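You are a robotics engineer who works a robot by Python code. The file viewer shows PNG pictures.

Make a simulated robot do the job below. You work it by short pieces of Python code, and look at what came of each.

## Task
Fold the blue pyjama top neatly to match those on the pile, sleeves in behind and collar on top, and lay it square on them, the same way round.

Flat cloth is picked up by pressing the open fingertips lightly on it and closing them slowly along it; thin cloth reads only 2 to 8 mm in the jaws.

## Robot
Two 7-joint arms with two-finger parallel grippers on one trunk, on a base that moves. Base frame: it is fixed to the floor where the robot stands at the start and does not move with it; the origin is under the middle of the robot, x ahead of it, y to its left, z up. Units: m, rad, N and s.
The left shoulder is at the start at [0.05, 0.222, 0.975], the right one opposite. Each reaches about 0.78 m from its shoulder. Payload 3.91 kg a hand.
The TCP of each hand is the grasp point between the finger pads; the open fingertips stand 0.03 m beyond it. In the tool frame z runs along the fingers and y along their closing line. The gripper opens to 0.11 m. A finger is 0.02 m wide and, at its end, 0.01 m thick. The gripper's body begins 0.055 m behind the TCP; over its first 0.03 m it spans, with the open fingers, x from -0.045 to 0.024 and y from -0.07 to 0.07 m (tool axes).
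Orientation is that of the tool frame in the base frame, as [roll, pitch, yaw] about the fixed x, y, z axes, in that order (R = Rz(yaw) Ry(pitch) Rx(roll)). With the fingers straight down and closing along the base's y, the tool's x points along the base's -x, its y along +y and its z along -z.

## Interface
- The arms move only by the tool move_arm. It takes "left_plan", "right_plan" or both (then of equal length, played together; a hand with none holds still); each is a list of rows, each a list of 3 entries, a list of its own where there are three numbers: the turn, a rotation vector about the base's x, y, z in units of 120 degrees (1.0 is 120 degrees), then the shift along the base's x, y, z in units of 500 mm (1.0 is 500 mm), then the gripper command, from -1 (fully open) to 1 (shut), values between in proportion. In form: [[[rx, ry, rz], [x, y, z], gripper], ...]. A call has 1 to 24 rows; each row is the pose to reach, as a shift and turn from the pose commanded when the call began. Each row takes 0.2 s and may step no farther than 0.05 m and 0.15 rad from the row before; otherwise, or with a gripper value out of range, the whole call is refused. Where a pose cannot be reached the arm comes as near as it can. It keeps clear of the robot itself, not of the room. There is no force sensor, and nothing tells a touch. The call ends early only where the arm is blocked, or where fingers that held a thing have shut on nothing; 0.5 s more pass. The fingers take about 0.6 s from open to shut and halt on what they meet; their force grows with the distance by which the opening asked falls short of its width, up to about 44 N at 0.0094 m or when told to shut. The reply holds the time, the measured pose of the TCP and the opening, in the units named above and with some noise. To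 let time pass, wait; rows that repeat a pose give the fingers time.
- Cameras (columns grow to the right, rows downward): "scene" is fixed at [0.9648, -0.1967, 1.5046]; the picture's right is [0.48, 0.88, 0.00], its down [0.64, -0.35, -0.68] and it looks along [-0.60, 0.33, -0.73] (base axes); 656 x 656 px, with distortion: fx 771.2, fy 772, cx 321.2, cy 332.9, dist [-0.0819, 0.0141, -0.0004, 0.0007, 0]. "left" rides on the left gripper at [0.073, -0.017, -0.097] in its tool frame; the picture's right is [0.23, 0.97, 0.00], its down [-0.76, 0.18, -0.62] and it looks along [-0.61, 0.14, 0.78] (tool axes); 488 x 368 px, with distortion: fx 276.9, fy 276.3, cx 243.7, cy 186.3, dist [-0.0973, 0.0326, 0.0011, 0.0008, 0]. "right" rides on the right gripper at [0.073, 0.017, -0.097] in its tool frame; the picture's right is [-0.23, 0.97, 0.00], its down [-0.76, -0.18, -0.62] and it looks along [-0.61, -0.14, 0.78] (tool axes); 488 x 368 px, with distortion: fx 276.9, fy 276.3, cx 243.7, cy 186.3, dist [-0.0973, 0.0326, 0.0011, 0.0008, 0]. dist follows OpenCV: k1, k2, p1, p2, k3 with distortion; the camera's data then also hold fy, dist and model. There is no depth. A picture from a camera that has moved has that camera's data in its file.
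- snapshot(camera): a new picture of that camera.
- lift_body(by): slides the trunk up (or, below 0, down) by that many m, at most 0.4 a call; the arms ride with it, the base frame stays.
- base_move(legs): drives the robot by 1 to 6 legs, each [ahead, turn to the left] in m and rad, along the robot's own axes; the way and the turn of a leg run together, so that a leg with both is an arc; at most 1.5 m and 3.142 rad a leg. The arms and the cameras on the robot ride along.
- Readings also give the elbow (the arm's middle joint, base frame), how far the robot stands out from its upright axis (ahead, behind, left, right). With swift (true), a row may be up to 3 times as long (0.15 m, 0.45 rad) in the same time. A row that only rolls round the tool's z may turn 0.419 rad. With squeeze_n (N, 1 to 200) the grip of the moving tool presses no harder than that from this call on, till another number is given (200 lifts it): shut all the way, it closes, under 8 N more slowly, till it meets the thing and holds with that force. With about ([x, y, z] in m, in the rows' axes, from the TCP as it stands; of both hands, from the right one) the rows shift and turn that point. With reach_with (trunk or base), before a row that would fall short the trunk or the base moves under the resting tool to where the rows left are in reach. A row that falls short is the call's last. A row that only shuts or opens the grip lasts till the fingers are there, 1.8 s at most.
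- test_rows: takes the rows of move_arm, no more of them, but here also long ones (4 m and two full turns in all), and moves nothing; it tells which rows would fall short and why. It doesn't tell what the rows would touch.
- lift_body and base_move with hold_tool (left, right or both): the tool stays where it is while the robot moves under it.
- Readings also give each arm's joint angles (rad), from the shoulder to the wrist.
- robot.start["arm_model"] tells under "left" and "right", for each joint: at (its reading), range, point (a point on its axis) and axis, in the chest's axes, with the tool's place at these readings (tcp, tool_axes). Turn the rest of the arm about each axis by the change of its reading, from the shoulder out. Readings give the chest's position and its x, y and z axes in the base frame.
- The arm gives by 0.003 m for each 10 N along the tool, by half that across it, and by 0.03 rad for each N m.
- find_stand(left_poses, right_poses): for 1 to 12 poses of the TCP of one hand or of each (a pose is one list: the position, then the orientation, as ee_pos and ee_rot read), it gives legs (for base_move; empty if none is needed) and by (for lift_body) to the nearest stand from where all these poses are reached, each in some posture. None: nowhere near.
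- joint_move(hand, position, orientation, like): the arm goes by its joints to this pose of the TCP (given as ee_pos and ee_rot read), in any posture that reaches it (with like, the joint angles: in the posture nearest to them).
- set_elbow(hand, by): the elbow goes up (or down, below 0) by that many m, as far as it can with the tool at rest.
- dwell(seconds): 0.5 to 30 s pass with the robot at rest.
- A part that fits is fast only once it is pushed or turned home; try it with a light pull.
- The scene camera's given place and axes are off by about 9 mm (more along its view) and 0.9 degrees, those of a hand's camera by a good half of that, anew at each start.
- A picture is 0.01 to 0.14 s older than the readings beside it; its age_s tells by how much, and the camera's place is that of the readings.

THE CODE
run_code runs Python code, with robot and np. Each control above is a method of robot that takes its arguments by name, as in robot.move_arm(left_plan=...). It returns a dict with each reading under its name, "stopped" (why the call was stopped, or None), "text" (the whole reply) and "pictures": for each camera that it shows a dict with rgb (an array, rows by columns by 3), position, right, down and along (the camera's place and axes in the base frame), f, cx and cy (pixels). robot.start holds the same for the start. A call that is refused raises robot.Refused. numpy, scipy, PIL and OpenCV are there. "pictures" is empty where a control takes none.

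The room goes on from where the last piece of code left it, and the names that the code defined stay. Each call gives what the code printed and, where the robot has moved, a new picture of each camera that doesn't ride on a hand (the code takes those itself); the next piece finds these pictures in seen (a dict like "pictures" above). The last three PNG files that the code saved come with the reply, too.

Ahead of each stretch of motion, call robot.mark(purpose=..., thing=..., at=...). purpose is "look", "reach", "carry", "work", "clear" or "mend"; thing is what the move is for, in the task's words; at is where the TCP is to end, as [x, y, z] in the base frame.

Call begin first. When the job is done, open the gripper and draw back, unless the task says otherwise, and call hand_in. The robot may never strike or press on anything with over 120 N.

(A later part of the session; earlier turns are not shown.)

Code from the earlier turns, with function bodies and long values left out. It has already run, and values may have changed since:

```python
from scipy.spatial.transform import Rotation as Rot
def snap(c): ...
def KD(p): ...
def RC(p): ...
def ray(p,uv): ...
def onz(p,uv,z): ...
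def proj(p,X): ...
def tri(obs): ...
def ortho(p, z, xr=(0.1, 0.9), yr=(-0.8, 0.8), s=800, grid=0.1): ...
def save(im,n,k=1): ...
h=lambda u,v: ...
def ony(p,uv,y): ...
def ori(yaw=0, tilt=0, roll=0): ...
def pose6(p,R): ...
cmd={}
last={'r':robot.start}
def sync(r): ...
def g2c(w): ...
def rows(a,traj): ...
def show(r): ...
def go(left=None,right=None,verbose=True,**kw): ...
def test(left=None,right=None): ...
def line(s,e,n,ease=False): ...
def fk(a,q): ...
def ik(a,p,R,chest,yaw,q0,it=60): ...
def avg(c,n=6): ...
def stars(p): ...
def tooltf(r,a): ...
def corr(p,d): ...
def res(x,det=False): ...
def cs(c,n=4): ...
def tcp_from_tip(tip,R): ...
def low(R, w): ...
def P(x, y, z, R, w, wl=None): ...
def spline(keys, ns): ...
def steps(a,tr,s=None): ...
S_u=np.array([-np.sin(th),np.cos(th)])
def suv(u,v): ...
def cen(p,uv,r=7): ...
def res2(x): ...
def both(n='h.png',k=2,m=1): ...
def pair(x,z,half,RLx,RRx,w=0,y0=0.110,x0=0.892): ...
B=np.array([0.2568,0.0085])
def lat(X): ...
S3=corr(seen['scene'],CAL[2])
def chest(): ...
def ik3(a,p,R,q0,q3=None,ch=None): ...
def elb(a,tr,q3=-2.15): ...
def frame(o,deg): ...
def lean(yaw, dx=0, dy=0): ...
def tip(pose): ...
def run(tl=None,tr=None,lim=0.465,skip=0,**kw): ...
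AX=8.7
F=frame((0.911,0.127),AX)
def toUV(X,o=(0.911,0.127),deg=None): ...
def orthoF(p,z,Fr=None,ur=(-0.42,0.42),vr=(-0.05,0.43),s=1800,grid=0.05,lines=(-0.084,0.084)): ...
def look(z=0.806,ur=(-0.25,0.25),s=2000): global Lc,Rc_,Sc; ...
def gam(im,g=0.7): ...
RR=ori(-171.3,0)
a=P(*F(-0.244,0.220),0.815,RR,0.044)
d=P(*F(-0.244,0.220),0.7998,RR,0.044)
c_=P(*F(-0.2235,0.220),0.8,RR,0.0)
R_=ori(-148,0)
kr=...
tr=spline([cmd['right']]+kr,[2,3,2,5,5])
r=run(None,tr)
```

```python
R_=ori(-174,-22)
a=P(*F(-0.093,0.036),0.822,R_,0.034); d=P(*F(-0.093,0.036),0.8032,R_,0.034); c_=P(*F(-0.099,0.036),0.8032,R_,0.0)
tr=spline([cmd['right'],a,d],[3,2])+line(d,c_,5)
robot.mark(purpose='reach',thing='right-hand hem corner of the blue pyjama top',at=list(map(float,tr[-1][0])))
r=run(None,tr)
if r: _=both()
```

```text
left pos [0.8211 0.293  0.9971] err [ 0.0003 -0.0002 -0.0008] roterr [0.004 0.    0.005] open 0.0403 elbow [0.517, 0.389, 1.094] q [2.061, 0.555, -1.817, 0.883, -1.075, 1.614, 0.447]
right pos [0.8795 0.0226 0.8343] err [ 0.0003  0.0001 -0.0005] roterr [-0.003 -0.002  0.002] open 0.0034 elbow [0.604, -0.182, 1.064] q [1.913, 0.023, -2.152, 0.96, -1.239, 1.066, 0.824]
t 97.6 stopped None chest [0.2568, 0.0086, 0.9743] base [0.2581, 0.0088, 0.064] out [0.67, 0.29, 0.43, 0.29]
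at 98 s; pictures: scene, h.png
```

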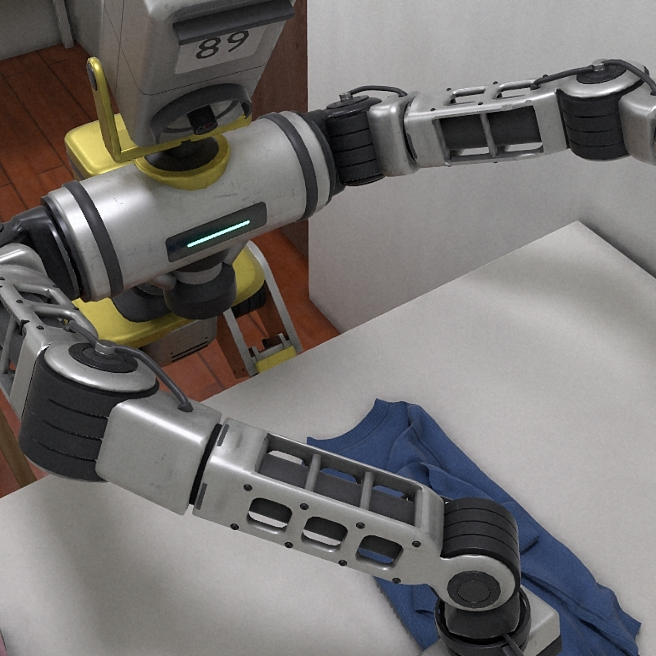

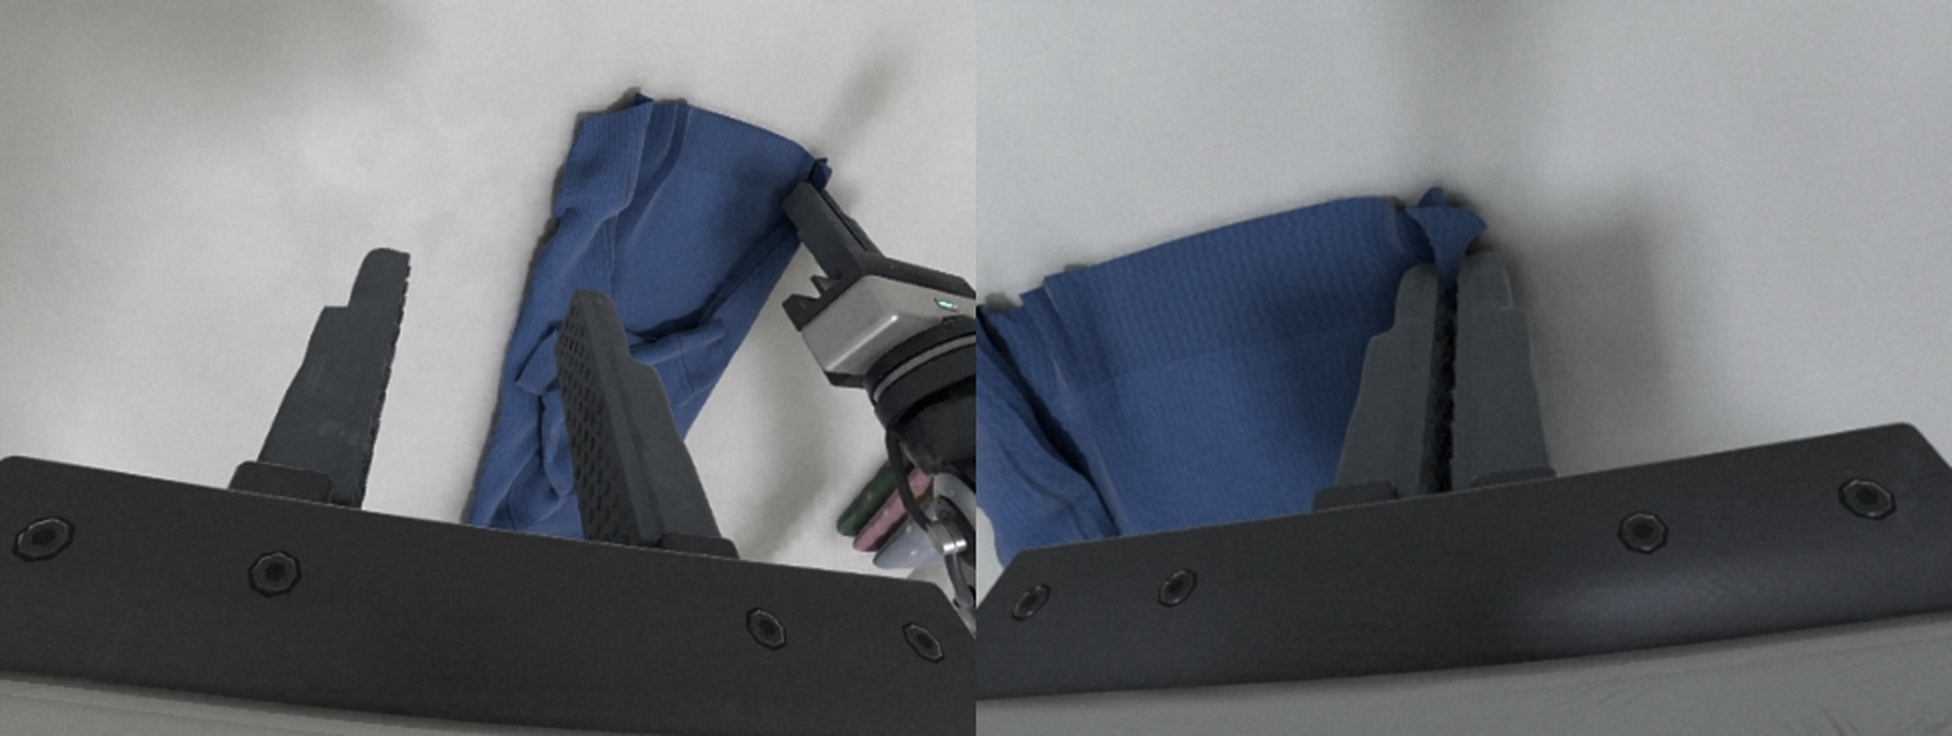

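```python
def rl(d): return Rot.from_rotvec(np.radians(d)*np.array([np.cos(np.radians(AX)),np.sin(np.radians(AX)),0]))*ori(-173,-28)
kr=[P(*F(-0.096,0.035),0.822,rl(-8),0),P(*F(-0.082,0.035),0.822,rl(-18),0),P(*F(-0.070,0.035),0.810,rl(-26),0)]
tr=spline([cmd['right']]+kr,[3,2,3])
robot.mark(purpose='work',thing='fold the right-hand hem corner of the blue pyjama top in',at=list(map(float,tr[-1][0])))
r=run(None,tr)
if r:
    Lc,Rc_=both()
    save(np.hstack([orthoF(p,0.806,ur=(-0.17,0.15),vr=(-0.04,0.25),s=2500) for p in (Lc,Rc_)]),'o2.png')
```

```text
left pos [0.8211 0.2929 0.9972] err [ 0.0003 -0.0003 -0.0007] roterr [0.004 0.    0.005] open 0.0403 elbow [0.517, 0.389, 1.094] q [2.061, 0.555, -1.817, 0.885, -1.075, 1.613, 0.447]
right pos [0.8722 0.0622 0.8418] err [ 0.0009 -0.     -0.0005] roterr [ 0.    -0.001 -0.001] open 0.0034 elbow [0.589, -0.094, 1.036] q [1.829, -0.278, -2.133, 0.724, -1.6, 1.361, 0.834]
t 99.7 stopped None chest [0.2568, 0.0084, 0.9747] base [0.2581, 0.0087, 0.064] out [0.66, 0.29, 0.43, 0.29]
at 100 s; pictures: scene, h.png, o2.png
```

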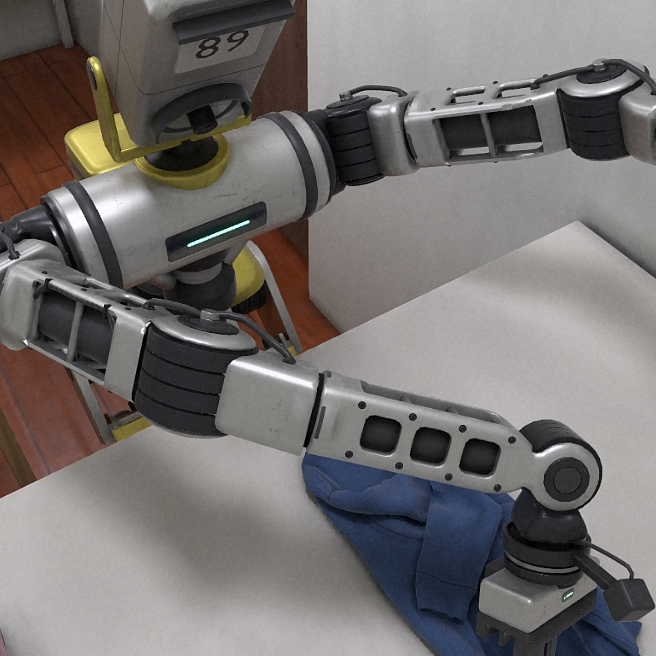

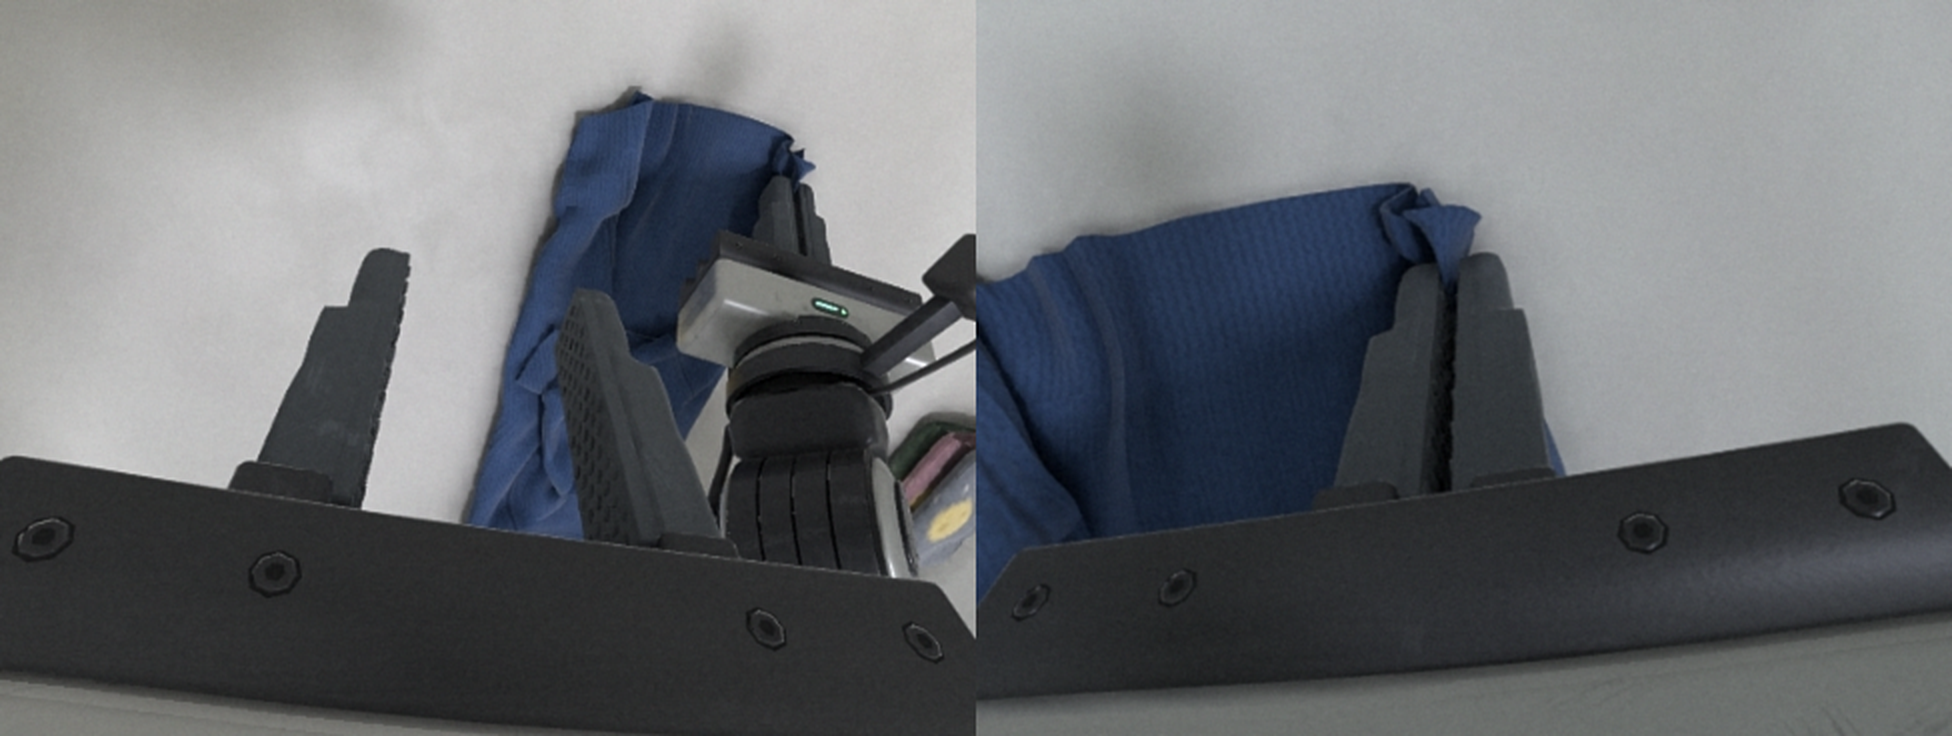

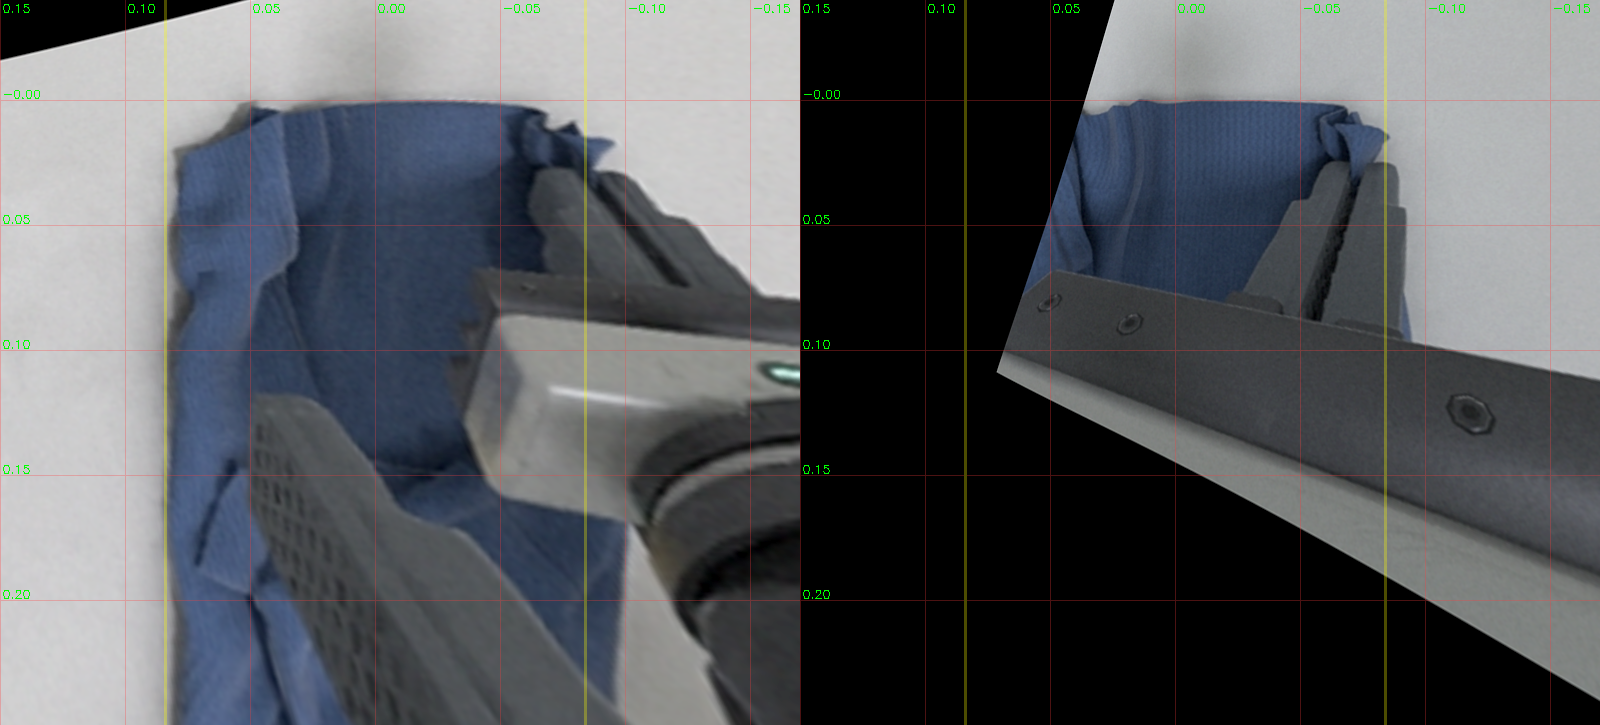

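```python
def xo(side,axis,pitch=0,splay=0,cam='out'):
    # hand closing along the garment axis (deg); pitch>0: fingers lean along the axis; splay>0: fingers lean inward
    sg=1 if side=='left' else -1
    y=(270 if (cam=='out')==(side=='left') else 90)
    return Rot.from_euler('z',axis,degrees=True)*Rot.from_euler('y',-pitch,degrees=True)*Rot.from_euler('x',-sg*splay,degrees=True)*ori(y)
def follow(a,poses,ch=None,q0=None,q3=-2.15,n=8,start=None):
    q=np.array(last['r'][a+'_joint angles'] if q0 is None else q0); s=start or cmd[a]
    for p in poses:
        for t in line(s,p,n): q,e,el=ik3(a,t[0],t[1],q,q3,ch)
        s=p; print(a,np.round(tip(p),3),'e',round(e,3),'q',np.round(q,2),'elbow',np.round(el,2),round(float((el[:2]-B)@S_u),3))
    return q
for a,sg in (('left',1),('right',-1)):
  for cam,sp in (('out',8),('in',25)):
    print(cam)
    ps=[P(*F(sg*0.066,0.345),0.80,xo(a,AX,0,sp,cam),0),P(*F(sg*0.066,0.405),0.81,xo(a,AX,-5,sp,cam),0),P(*F(sg*0.066,0.24),0.96,xo(a,AX,0,sp,cam),0),P(*F(sg*0.066,0.08),0.82,xo(a,AX,0,sp,cam),0),
        P(*F(sg*0.052,0.22),0.80,xo(a,AX,40,sp,cam),0),P(*F(sg*0.052,0.22),1.08,xo(a,AX,20,sp,cam),0)]
    q=follow(a,ps)
    for turn in (0,-30):
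        yw=0.066+np.radians(turn); print(' turn',turn)
        follow(a,[P(0.678+sg*0.052,-0.49,1.07,xo(a,-88,25,sp,cam),0),P(0.678+sg*0.052,-0.335,0.875,xo(a,-88,45,sp,cam),0)],(np.array([0.257,0.0085,0.975]),yw),q,start=ps[-1],n=12)
print(ony(S3,[(215,316),(205,295),(222,262)],0.012))
```

```text
out
left [0.56  0.14  0.801] e 0.0 q [ 2.28  0.7  -2.15  2.31 -1.19  1.04  3.02] elbow [0.47 0.43 1.12] 0.401
left [0.501 0.131 0.812] e 0.0 q [ 2.39  0.7  -2.15  2.44 -1.04  1.01  3.08] elbow [0.45 0.42 1.14] 0.4
left [0.664 0.156 0.961] e 0.0 q [ 2.5   0.54 -2.15  1.67 -0.73  1.41  2.52] elbow [0.45 0.38 1.18] 0.361
left [0.822 0.18  0.821] e 0.0 q [ 1.96  0.32 -2.15  1.03 -0.9   1.33  2.19] elbow [0.56 0.33 1.07] 0.299
left [0.686 0.145 0.807] e 0.0 q [ 2.13  0.64 -2.15  2.35 -2.18  1.13  3.5 ] elbow [0.5  0.41 1.1 ] 0.385
left [0.686 0.145 1.085] e 0.0 q [ 2.75  0.44 -2.15  1.53 -0.76  1.41  2.47] elbow [0.4  0.35 1.23] 0.334
 turn 0
left [ 0.73  -0.49   1.075] e 0.238 q [ 2.3  -0.75 -2.15  0.27  0.01  1.31  1.28] elbow [0.47 0.01 1.08] -0.009
left [ 0.73  -0.335  0.883] e 0.035 q [ 1.81 -0.68 -2.15  0.27 -0.14  1.09  0.68] elbow [0.51 0.03 1.  ] 0.005
 turn -30
left [ 0.73  -0.49   1.075] e 0.147 q [ 2.14 -0.39 -2.15  0.26 -0.29  1.43  1.23] elbow [ 0.54 -0.05  1.09] -0.078
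left [ 0.73  -0.335  0.883] e 0.0 q [ 2.01  0.13 -2.15  1.15 -0.4   0.67  0.93] elbow [0.65 0.08 1.09] 0.049
in
left [0.56  0.14  0.804] e 0.0 q [ 2.21  1.   -2.15  2.38 -1.23  0.9  -0.29] elbow [0.42 0.48 1.07] 0.463
left [0.501 0.131 0.815] e 0.0 q [ 2.3   1.04 -2.15  2.53 -1.14  0.92 -0.19] elbow [0.41 0.49 1.08] 0.47
left [0.664 0.156 0.964] e 0.0 q [ 2.48  0.75 -2.15  1.76 -0.66  1.24 -0.71] elbow [0.43 0.43 1.15] 0.411
left [0.822 0.18  0.824] e 0.0 q [ 1.95  0.48 -2.15  1.11 -0.69  1.17 -1.11] elbow [0.54 0.37 1.07] 0.343
left [0.686 0.145 0.81 ] e 0.0 q [ 2.05  0.94 -2.15  2.39 -2.31  0.81  0.15] elbow [0.45 0.47 1.05] 0.452
left [0.686 0.145 1.087] e 0.0 q [ 2.74  0.64 -2.15  1.62 -0.67  1.23 -0.77] elbow [0.39 0.4  1.2 ] 0.385
 turn 0
left [ 0.73  -0.49   1.078] e 0.259 q [ 2.22 -0.7  -2.15  0.29  0.18  1.35 -1.94] elbow [0.48 0.02 1.07] 0.0
left [ 0.73  -0.335  0.885] e 0.081 q [ 1.78 -0.61 -2.15  0.29  0.03  1.28 -2.55] elbow [0.52 0.04 0.99] 0.018
 turn -30
left [ 0.73  -0.49   1.078] e 0.172 q [ 2.06 -0.35 -2.15  0.2  -0.08  1.55 -1.96] elbow [ 0.56 -0.05  1.07] -0.077
left [ 0.73  -0.335  0.885] e 0.0 q [ 1.85  0.01 -2.15  0.69 -0.09  1.14 -2.52] elbow [0.65 0.04 1.05] 0.009
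out
right [0.58  0.01  0.801] e 0.0 q [ 2.31  0.31 -2.15  2.1  -0.98  0.88  2.88] elbow [ 0.55 -0.27  1.16] -0.297
right [0.521 0.    0.812] e 0.0 q [ 2.43  0.3  -2.15  2.23 -0.81  0.83  2.88] elbow [ 0.52 -0.27  1.19] -0.294
right [0.684 0.025 0.961] e 0.0 q [ 2.46  0.19 -2.15  1.43 -0.56  1.35  2.38] elbow [ 0.52 -0.24  1.2 ] -0.263
right [0.842 0.05  0.821] e 0.0 q [ 1.84 -0.14 -2.15  0.51 -0.78  1.46  2.03] elbow [ 0.6  -0.13  1.04] -0.167
right [0.701 0.042 0.807] e 0.0 q [ 2.19  0.24 -2.15  2.13 -2.08  0.94  3.56] elbow [ 0.57 -0.25  1.14] -0.278
right [0.701 0.042 1.085] e 0.0 q [ 2.7   0.13 -2.15  1.3  -0.59  1.34  2.35] elbow [ 0.46 -0.22  1.24] -0.246
 turn 0
right [ 0.626 -0.49   1.075] e 0.0 q [ 2.87  1.2  -2.15  1.56 -1.7   2.19  3.17] elbow [ 0.38 -0.48  1.09] -0.494
right [ 0.626 -0.335  0.883] e 0.0 q [ 2.31  1.   -2.15  2.3  -1.7   2.04  4.2 ] elbow [ 0.47 -0.44  1.08] -0.464
 turn -30
right [ 0.626 -0.49   1.075] e 0.0 q [ 2.46  0.44 -2.15  1.07 -1.27  1.68  3.03] elbow [ 0.32 -0.4   1.18] -0.407
right [ 0.626 -0.335  0.883] e 0.0 q [ 2.27  0.21 -2.15  1.81 -1.58  1.59  3.99] elbow [ 0.39 -0.36  1.16] -0.373
in
right [0.58  0.01  0.804] e 0.0 q [ 2.21  0.57 -2.15  2.2  -1.04  0.71 -0.38] elbow [ 0.55 -0.34  1.12] -0.369
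right [0.521 0.    0.815] e 0.0 q [ 2.31  0.59 -2.15  2.35 -0.95  0.69 -0.3 ] elbow [ 0.53 -0.35  1.14] -0.374
right [0.684 0.025 0.964] e 0.0 q [ 2.43  0.38 -2.15  1.56 -0.46  1.16 -0.86] elbow [ 0.52 -0.29  1.18] -0.319
right [0.842 0.05  0.824] e 0.0 q [ 1.86  0.06 -2.15  0.72 -0.55  1.27 -1.21] elbow [ 0.61 -0.19  1.05] -0.224
right [0.701 0.042 0.81 ] e 0.0 q [ 2.08  0.51 -2.15  2.2  -2.31  0.68  0.33] elbow [ 0.57 -0.32  1.1 ] -0.354
right [0.701 0.042 1.087] e 0.0 q [ 2.68  0.32 -2.15  1.43 -0.46  1.14 -0.91] elbow [ 0.46 -0.28  1.23] -0.3
 turn 0
right [ 0.626 -0.49   1.078] e 0.0 q [ 3.05  1.39 -2.15  1.76 -1.76  2.07  0.02] elbow [ 0.36 -0.5   1.04] -0.512
right [ 0.626 -0.335  0.885] e 0.0 q [ 2.35  1.17 -2.15  2.54 -1.97  1.99  1.  ] elbow [ 0.44 -0.47  1.06] -0.49
 turn -30
right [ 0.626 -0.49   1.078] e 0.0 q [ 2.57  0.67 -2.15  1.39 -1.31  1.41 -0.02] elbow [ 0.25 -0.43  1.17] -0.437
right [ 0.626 -0.335  0.885] e 0.0 q [ 2.31  0.37 -2.15  2.09 -1.87  1.46  0.97] elbow [ 0.36 -0.39  1.16] -0.405
[[0.3329 0.012  0.8124]
 [0.3049 0.012  0.8246]
 [0.3814 0.012  0.9409]]
at 100 s; pictures: none, as the robot has not moved
```

```python
def sh(side,off=15,pitch=0,splay=10):
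    sg=1 if side=='left' else -1
    return xo(side,AX-sg*off,pitch,splay,'out')
kr=[P(*F(-0.069,0.035),0.811,rl(-22),0.018),P(*F(-0.072,0.04),0.86,rl(-15),0.022),P(*F(-0.085,0.19),0.92,lean(-210,10,2),0.03),P(*F(-0.068,0.343),0.875,sh('right'),0.032)]
kl=[cmd['left'],P(*F(0.16,0.09),0.955,lean(198,8,-13),0.038),P(*F(0.115,0.22),0.925,lean(232,3,-11),0.034),P(*F(0.068,0.343),0.875,sh('left'),0.032)]
ns=[2,3,7,7]
tl=spline([cmd['left']]+kl,ns); tr=spline([cmd['right']]+kr,ns)
robot.mark(purpose='reach',thing='shoulders of the blue pyjama top',at=list(map(float,tr[-1][0])))
r=run(tl,tr)
if r: look(0.806,ur=(-0.2,0.2))
```

```text
left pos [0.5625 0.1471 0.9052] err [ 0.0003 -0.0004 -0.0011] roterr [ 0.005 -0.001 -0.004] open 0.0312 elbow [0.441, 0.436, 1.137] q [2.391, 0.759, -2.032, 2.194, -0.927, 1.232, 2.611]
right pos [0.5846 0.0034 0.9055] err [ 0.0003  0.0003 -0.0008] roterr [-0.003 -0.001 -0.004] open 0.0324 elbow [0.553, -0.308, 1.135] q [2.206, 0.456, -1.836, 1.993, -0.948, 1.239, 2.615]
t 103.9 stopped None chest [0.2569, 0.0085, 0.9757] base [0.2581, 0.0087, 0.064] out [0.39, 0.29, 0.48, 0.4]
at 104 s; pictures: scene, h.png, o.png, o2.png
```

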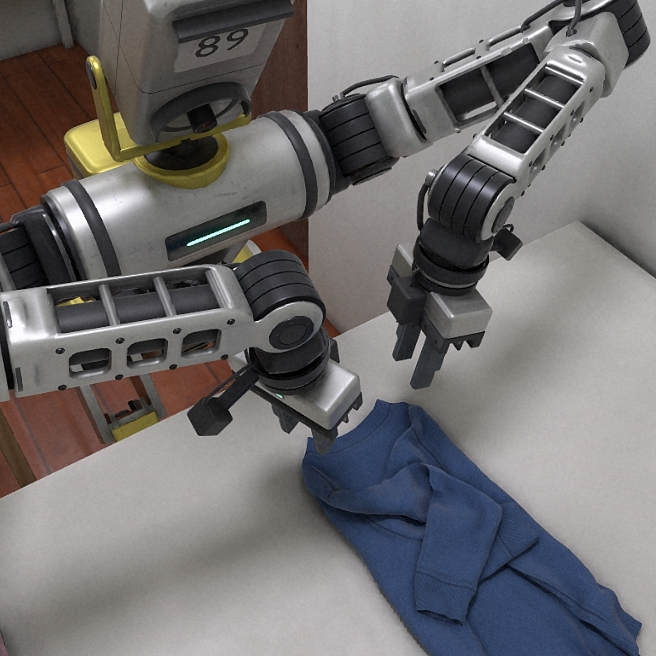

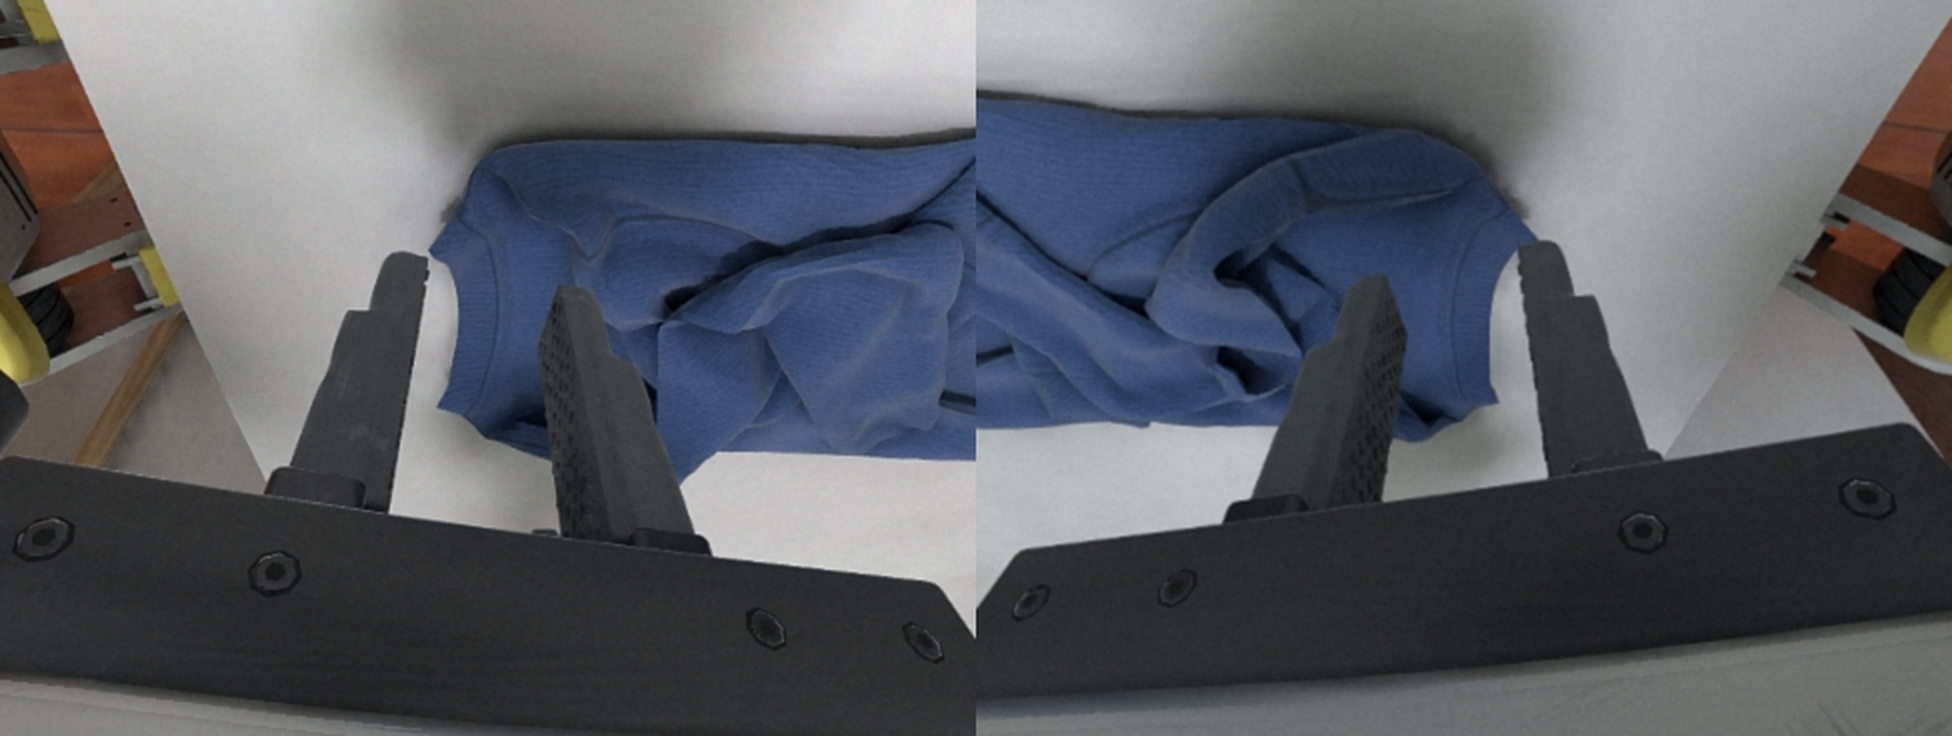

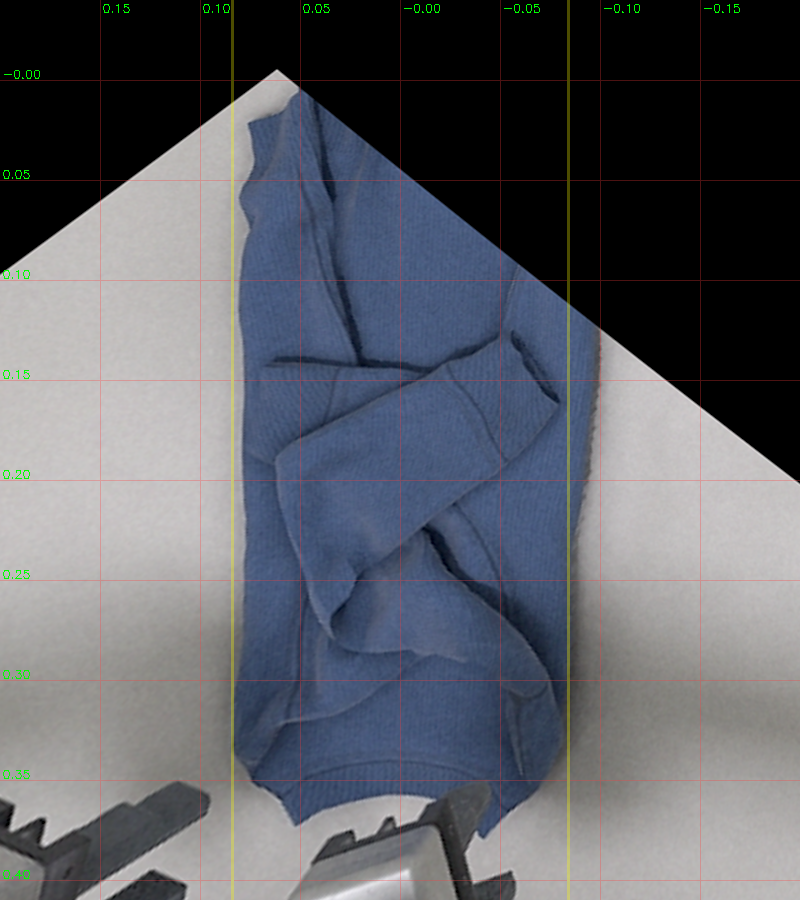

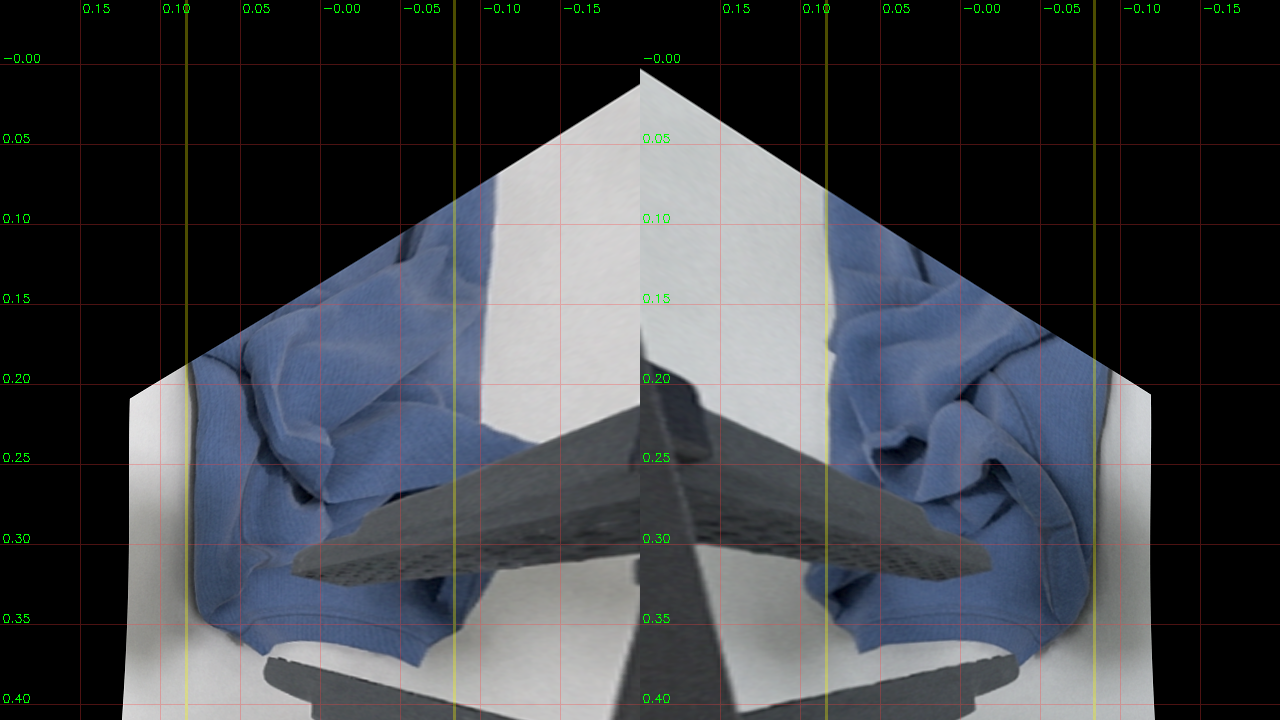

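```python
Lz,Rz,Sz=cs('left',3),cs('right',3),cs('scene',2)
save(gam(Sz['rgb'][385:656,285:656]),'a.png',4)
save(gam(Rz['rgb'][30:240,0:300]),'b.png',5)
save(gam(Lz['rgb'][50:260,200:488]),'c.png',5)
```

```text
at 104 s; pictures: a.png, b.png, c.png
```

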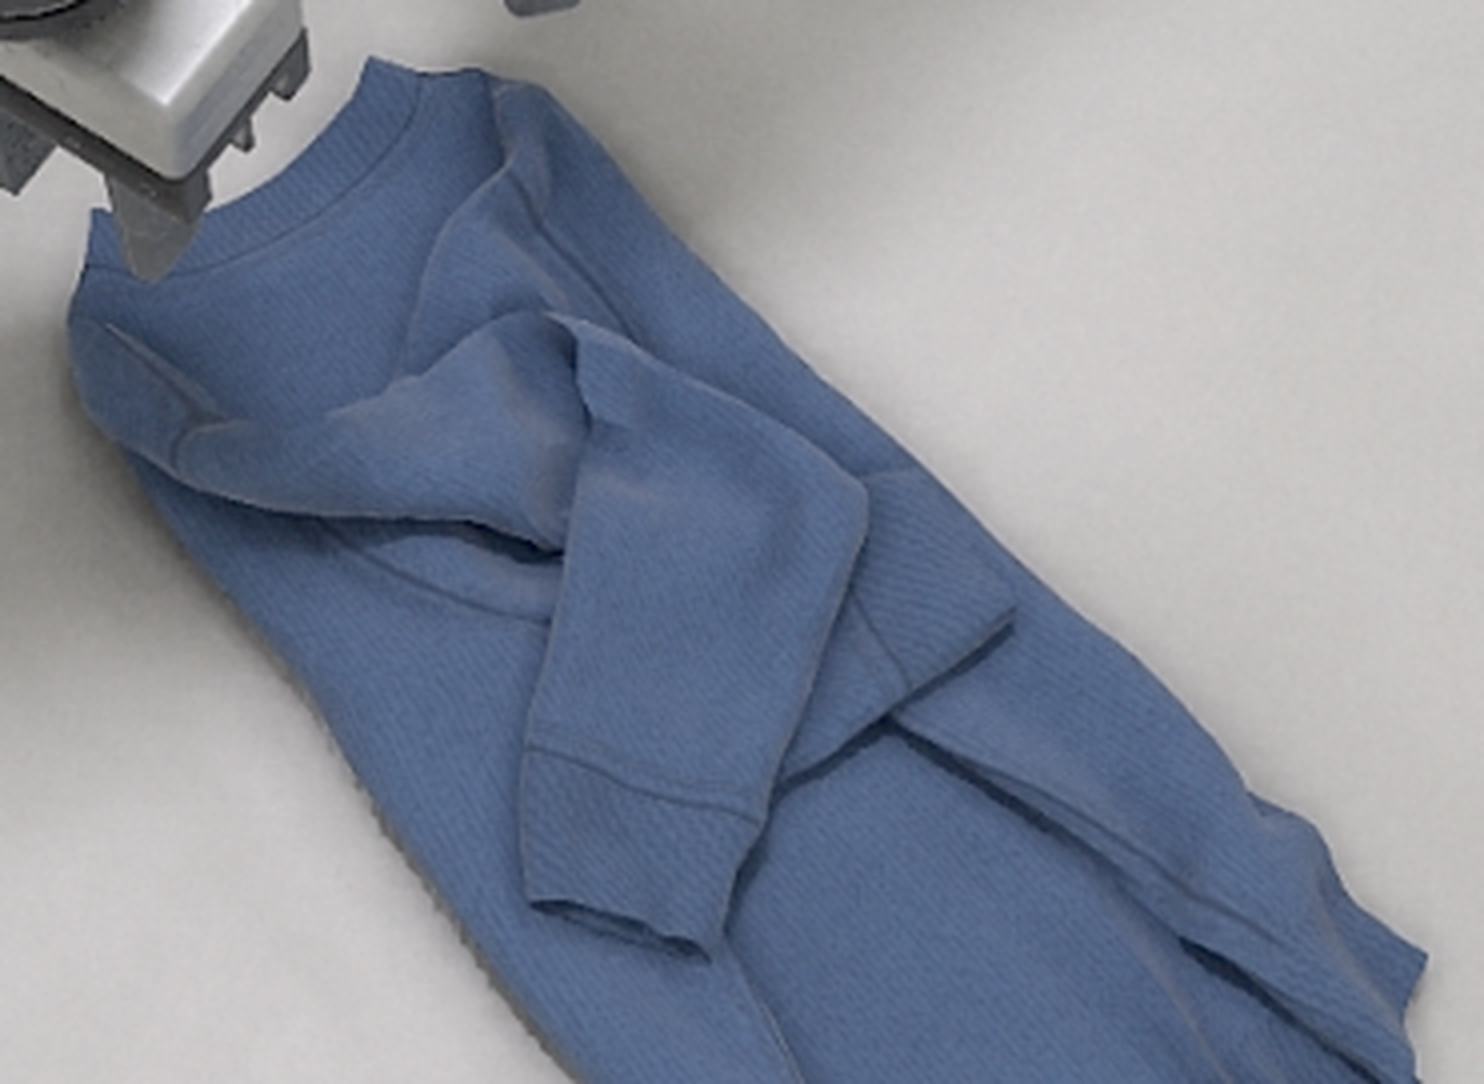

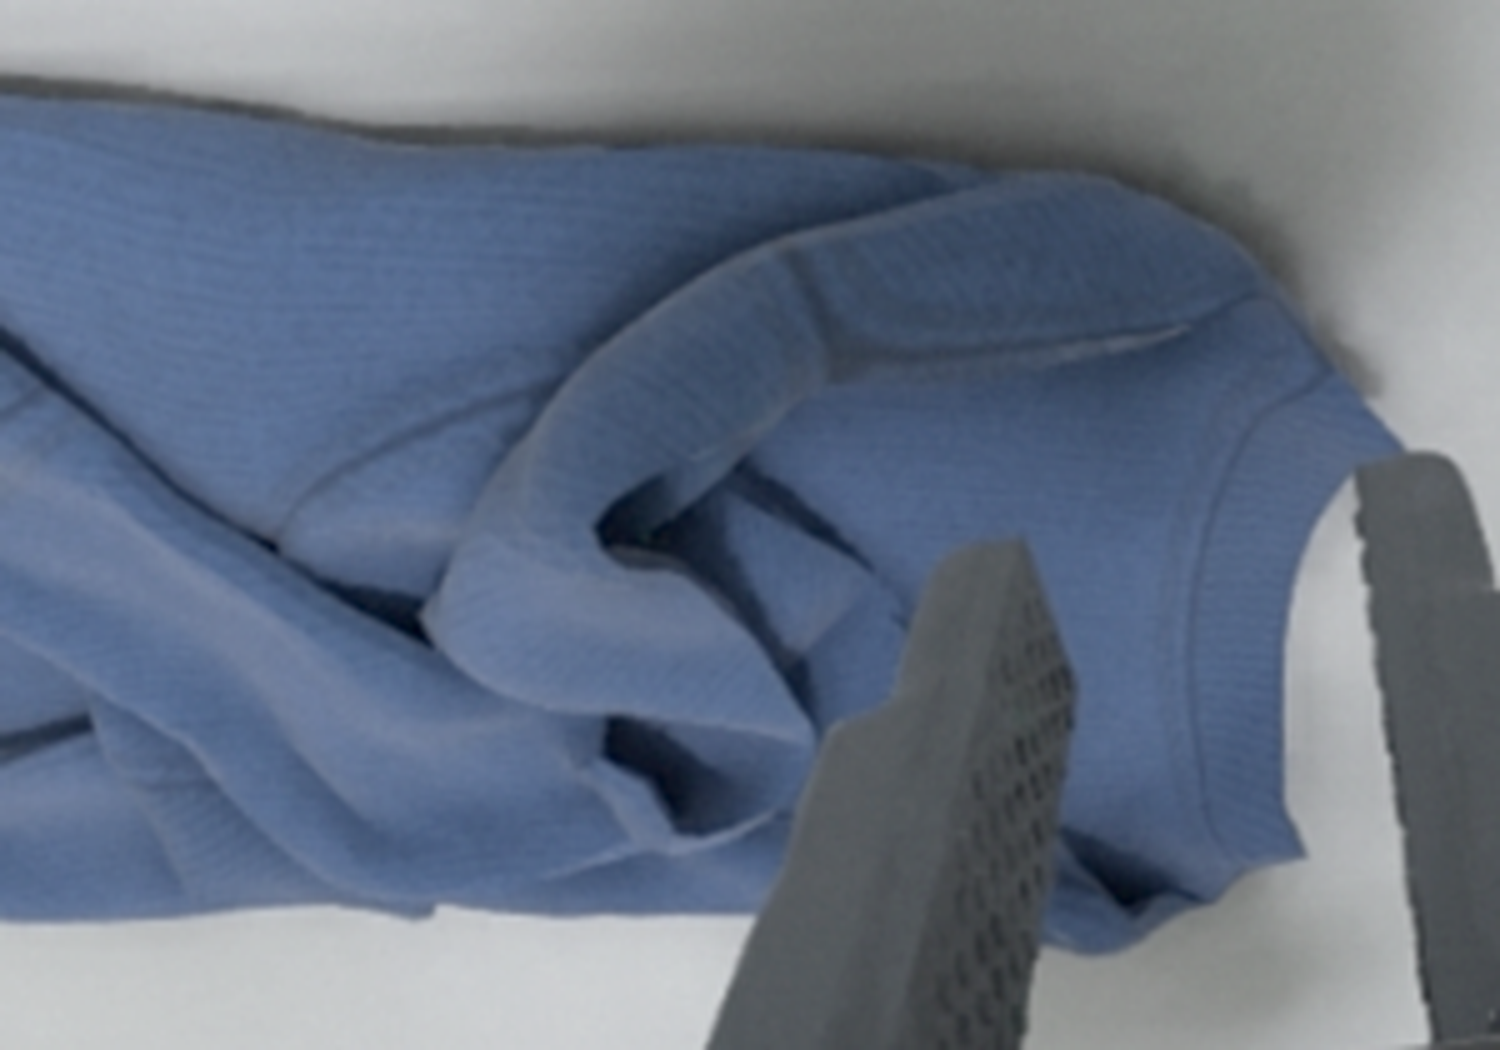

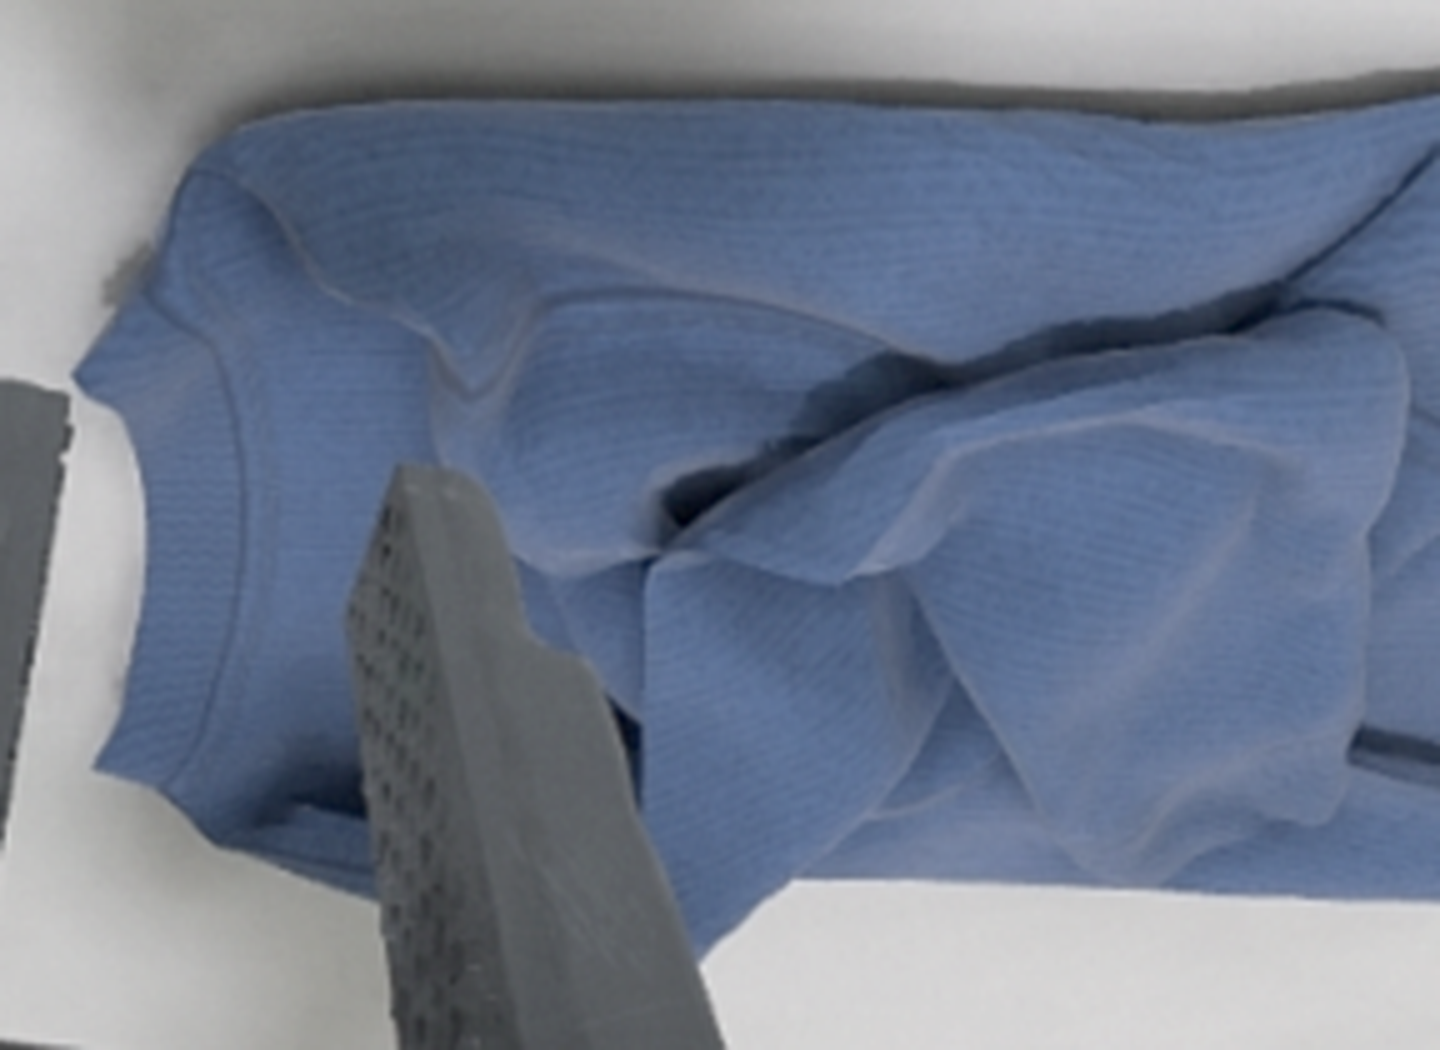

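```python
R_=sh('right',20,0,6)
kr=[P(*F(-0.108,0.275),0.865,R_,0.03),P(*F(-0.098,0.262),0.832,R_,0.03),P(*F(-0.055,0.278),0.822,R_,0.03),P(*F(-0.012,0.293),0.8135,R_,0.03),P(*F(-0.012,0.295),0.85,R_,0.03),P(*F(-0.066,0.343),0.875,sh('right'),0.032)]
l1=P(*F(0.115,0.343),0.89,sh('left'),0.032); l0=P(*F(0.068,0.343),0.875,sh('left'),0.032)
ns=[3,2,3,3,2,4]
tr=spline([cmd['right']]+kr,ns); tl=spline([cmd['left'],l1,l1,l0],[6,7,4])
robot.mark(purpose='work',thing='smooth the sleeve of the blue pyjama top',at=list(map(float,tr[-1][0])))
r=run(tl,tr,lim=0.46)
if r: look(0.806,ur=(-0.2,0.2))
```

```text
left pos [0.5629 0.1473 0.9055] err [ 0.0007 -0.0002 -0.0008] roterr [ 0.     0.006 -0.003] open 0.0312 elbow [0.44, 0.436, 1.137] q [2.398, 0.759, -2.037, 2.189, -0.916, 1.232, 2.602]
right pos [0.5838 0.0052 0.9056] err [-0.0002  0.0001 -0.0007] roterr [ 0.003 -0.003  0.005] open 0.0324 elbow [0.555, -0.309, 1.132] q [2.196, 0.457, -1.82, 1.993, -0.953, 1.243, 2.616]
t 107.8 stopped None chest [0.2569, 0.0087, 0.9747] base [0.2581, 0.0088, 0.064] out [0.39, 0.29, 0.48, 0.4]
at 108 s; pictures: scene, h.png, o.png, o2.png
```

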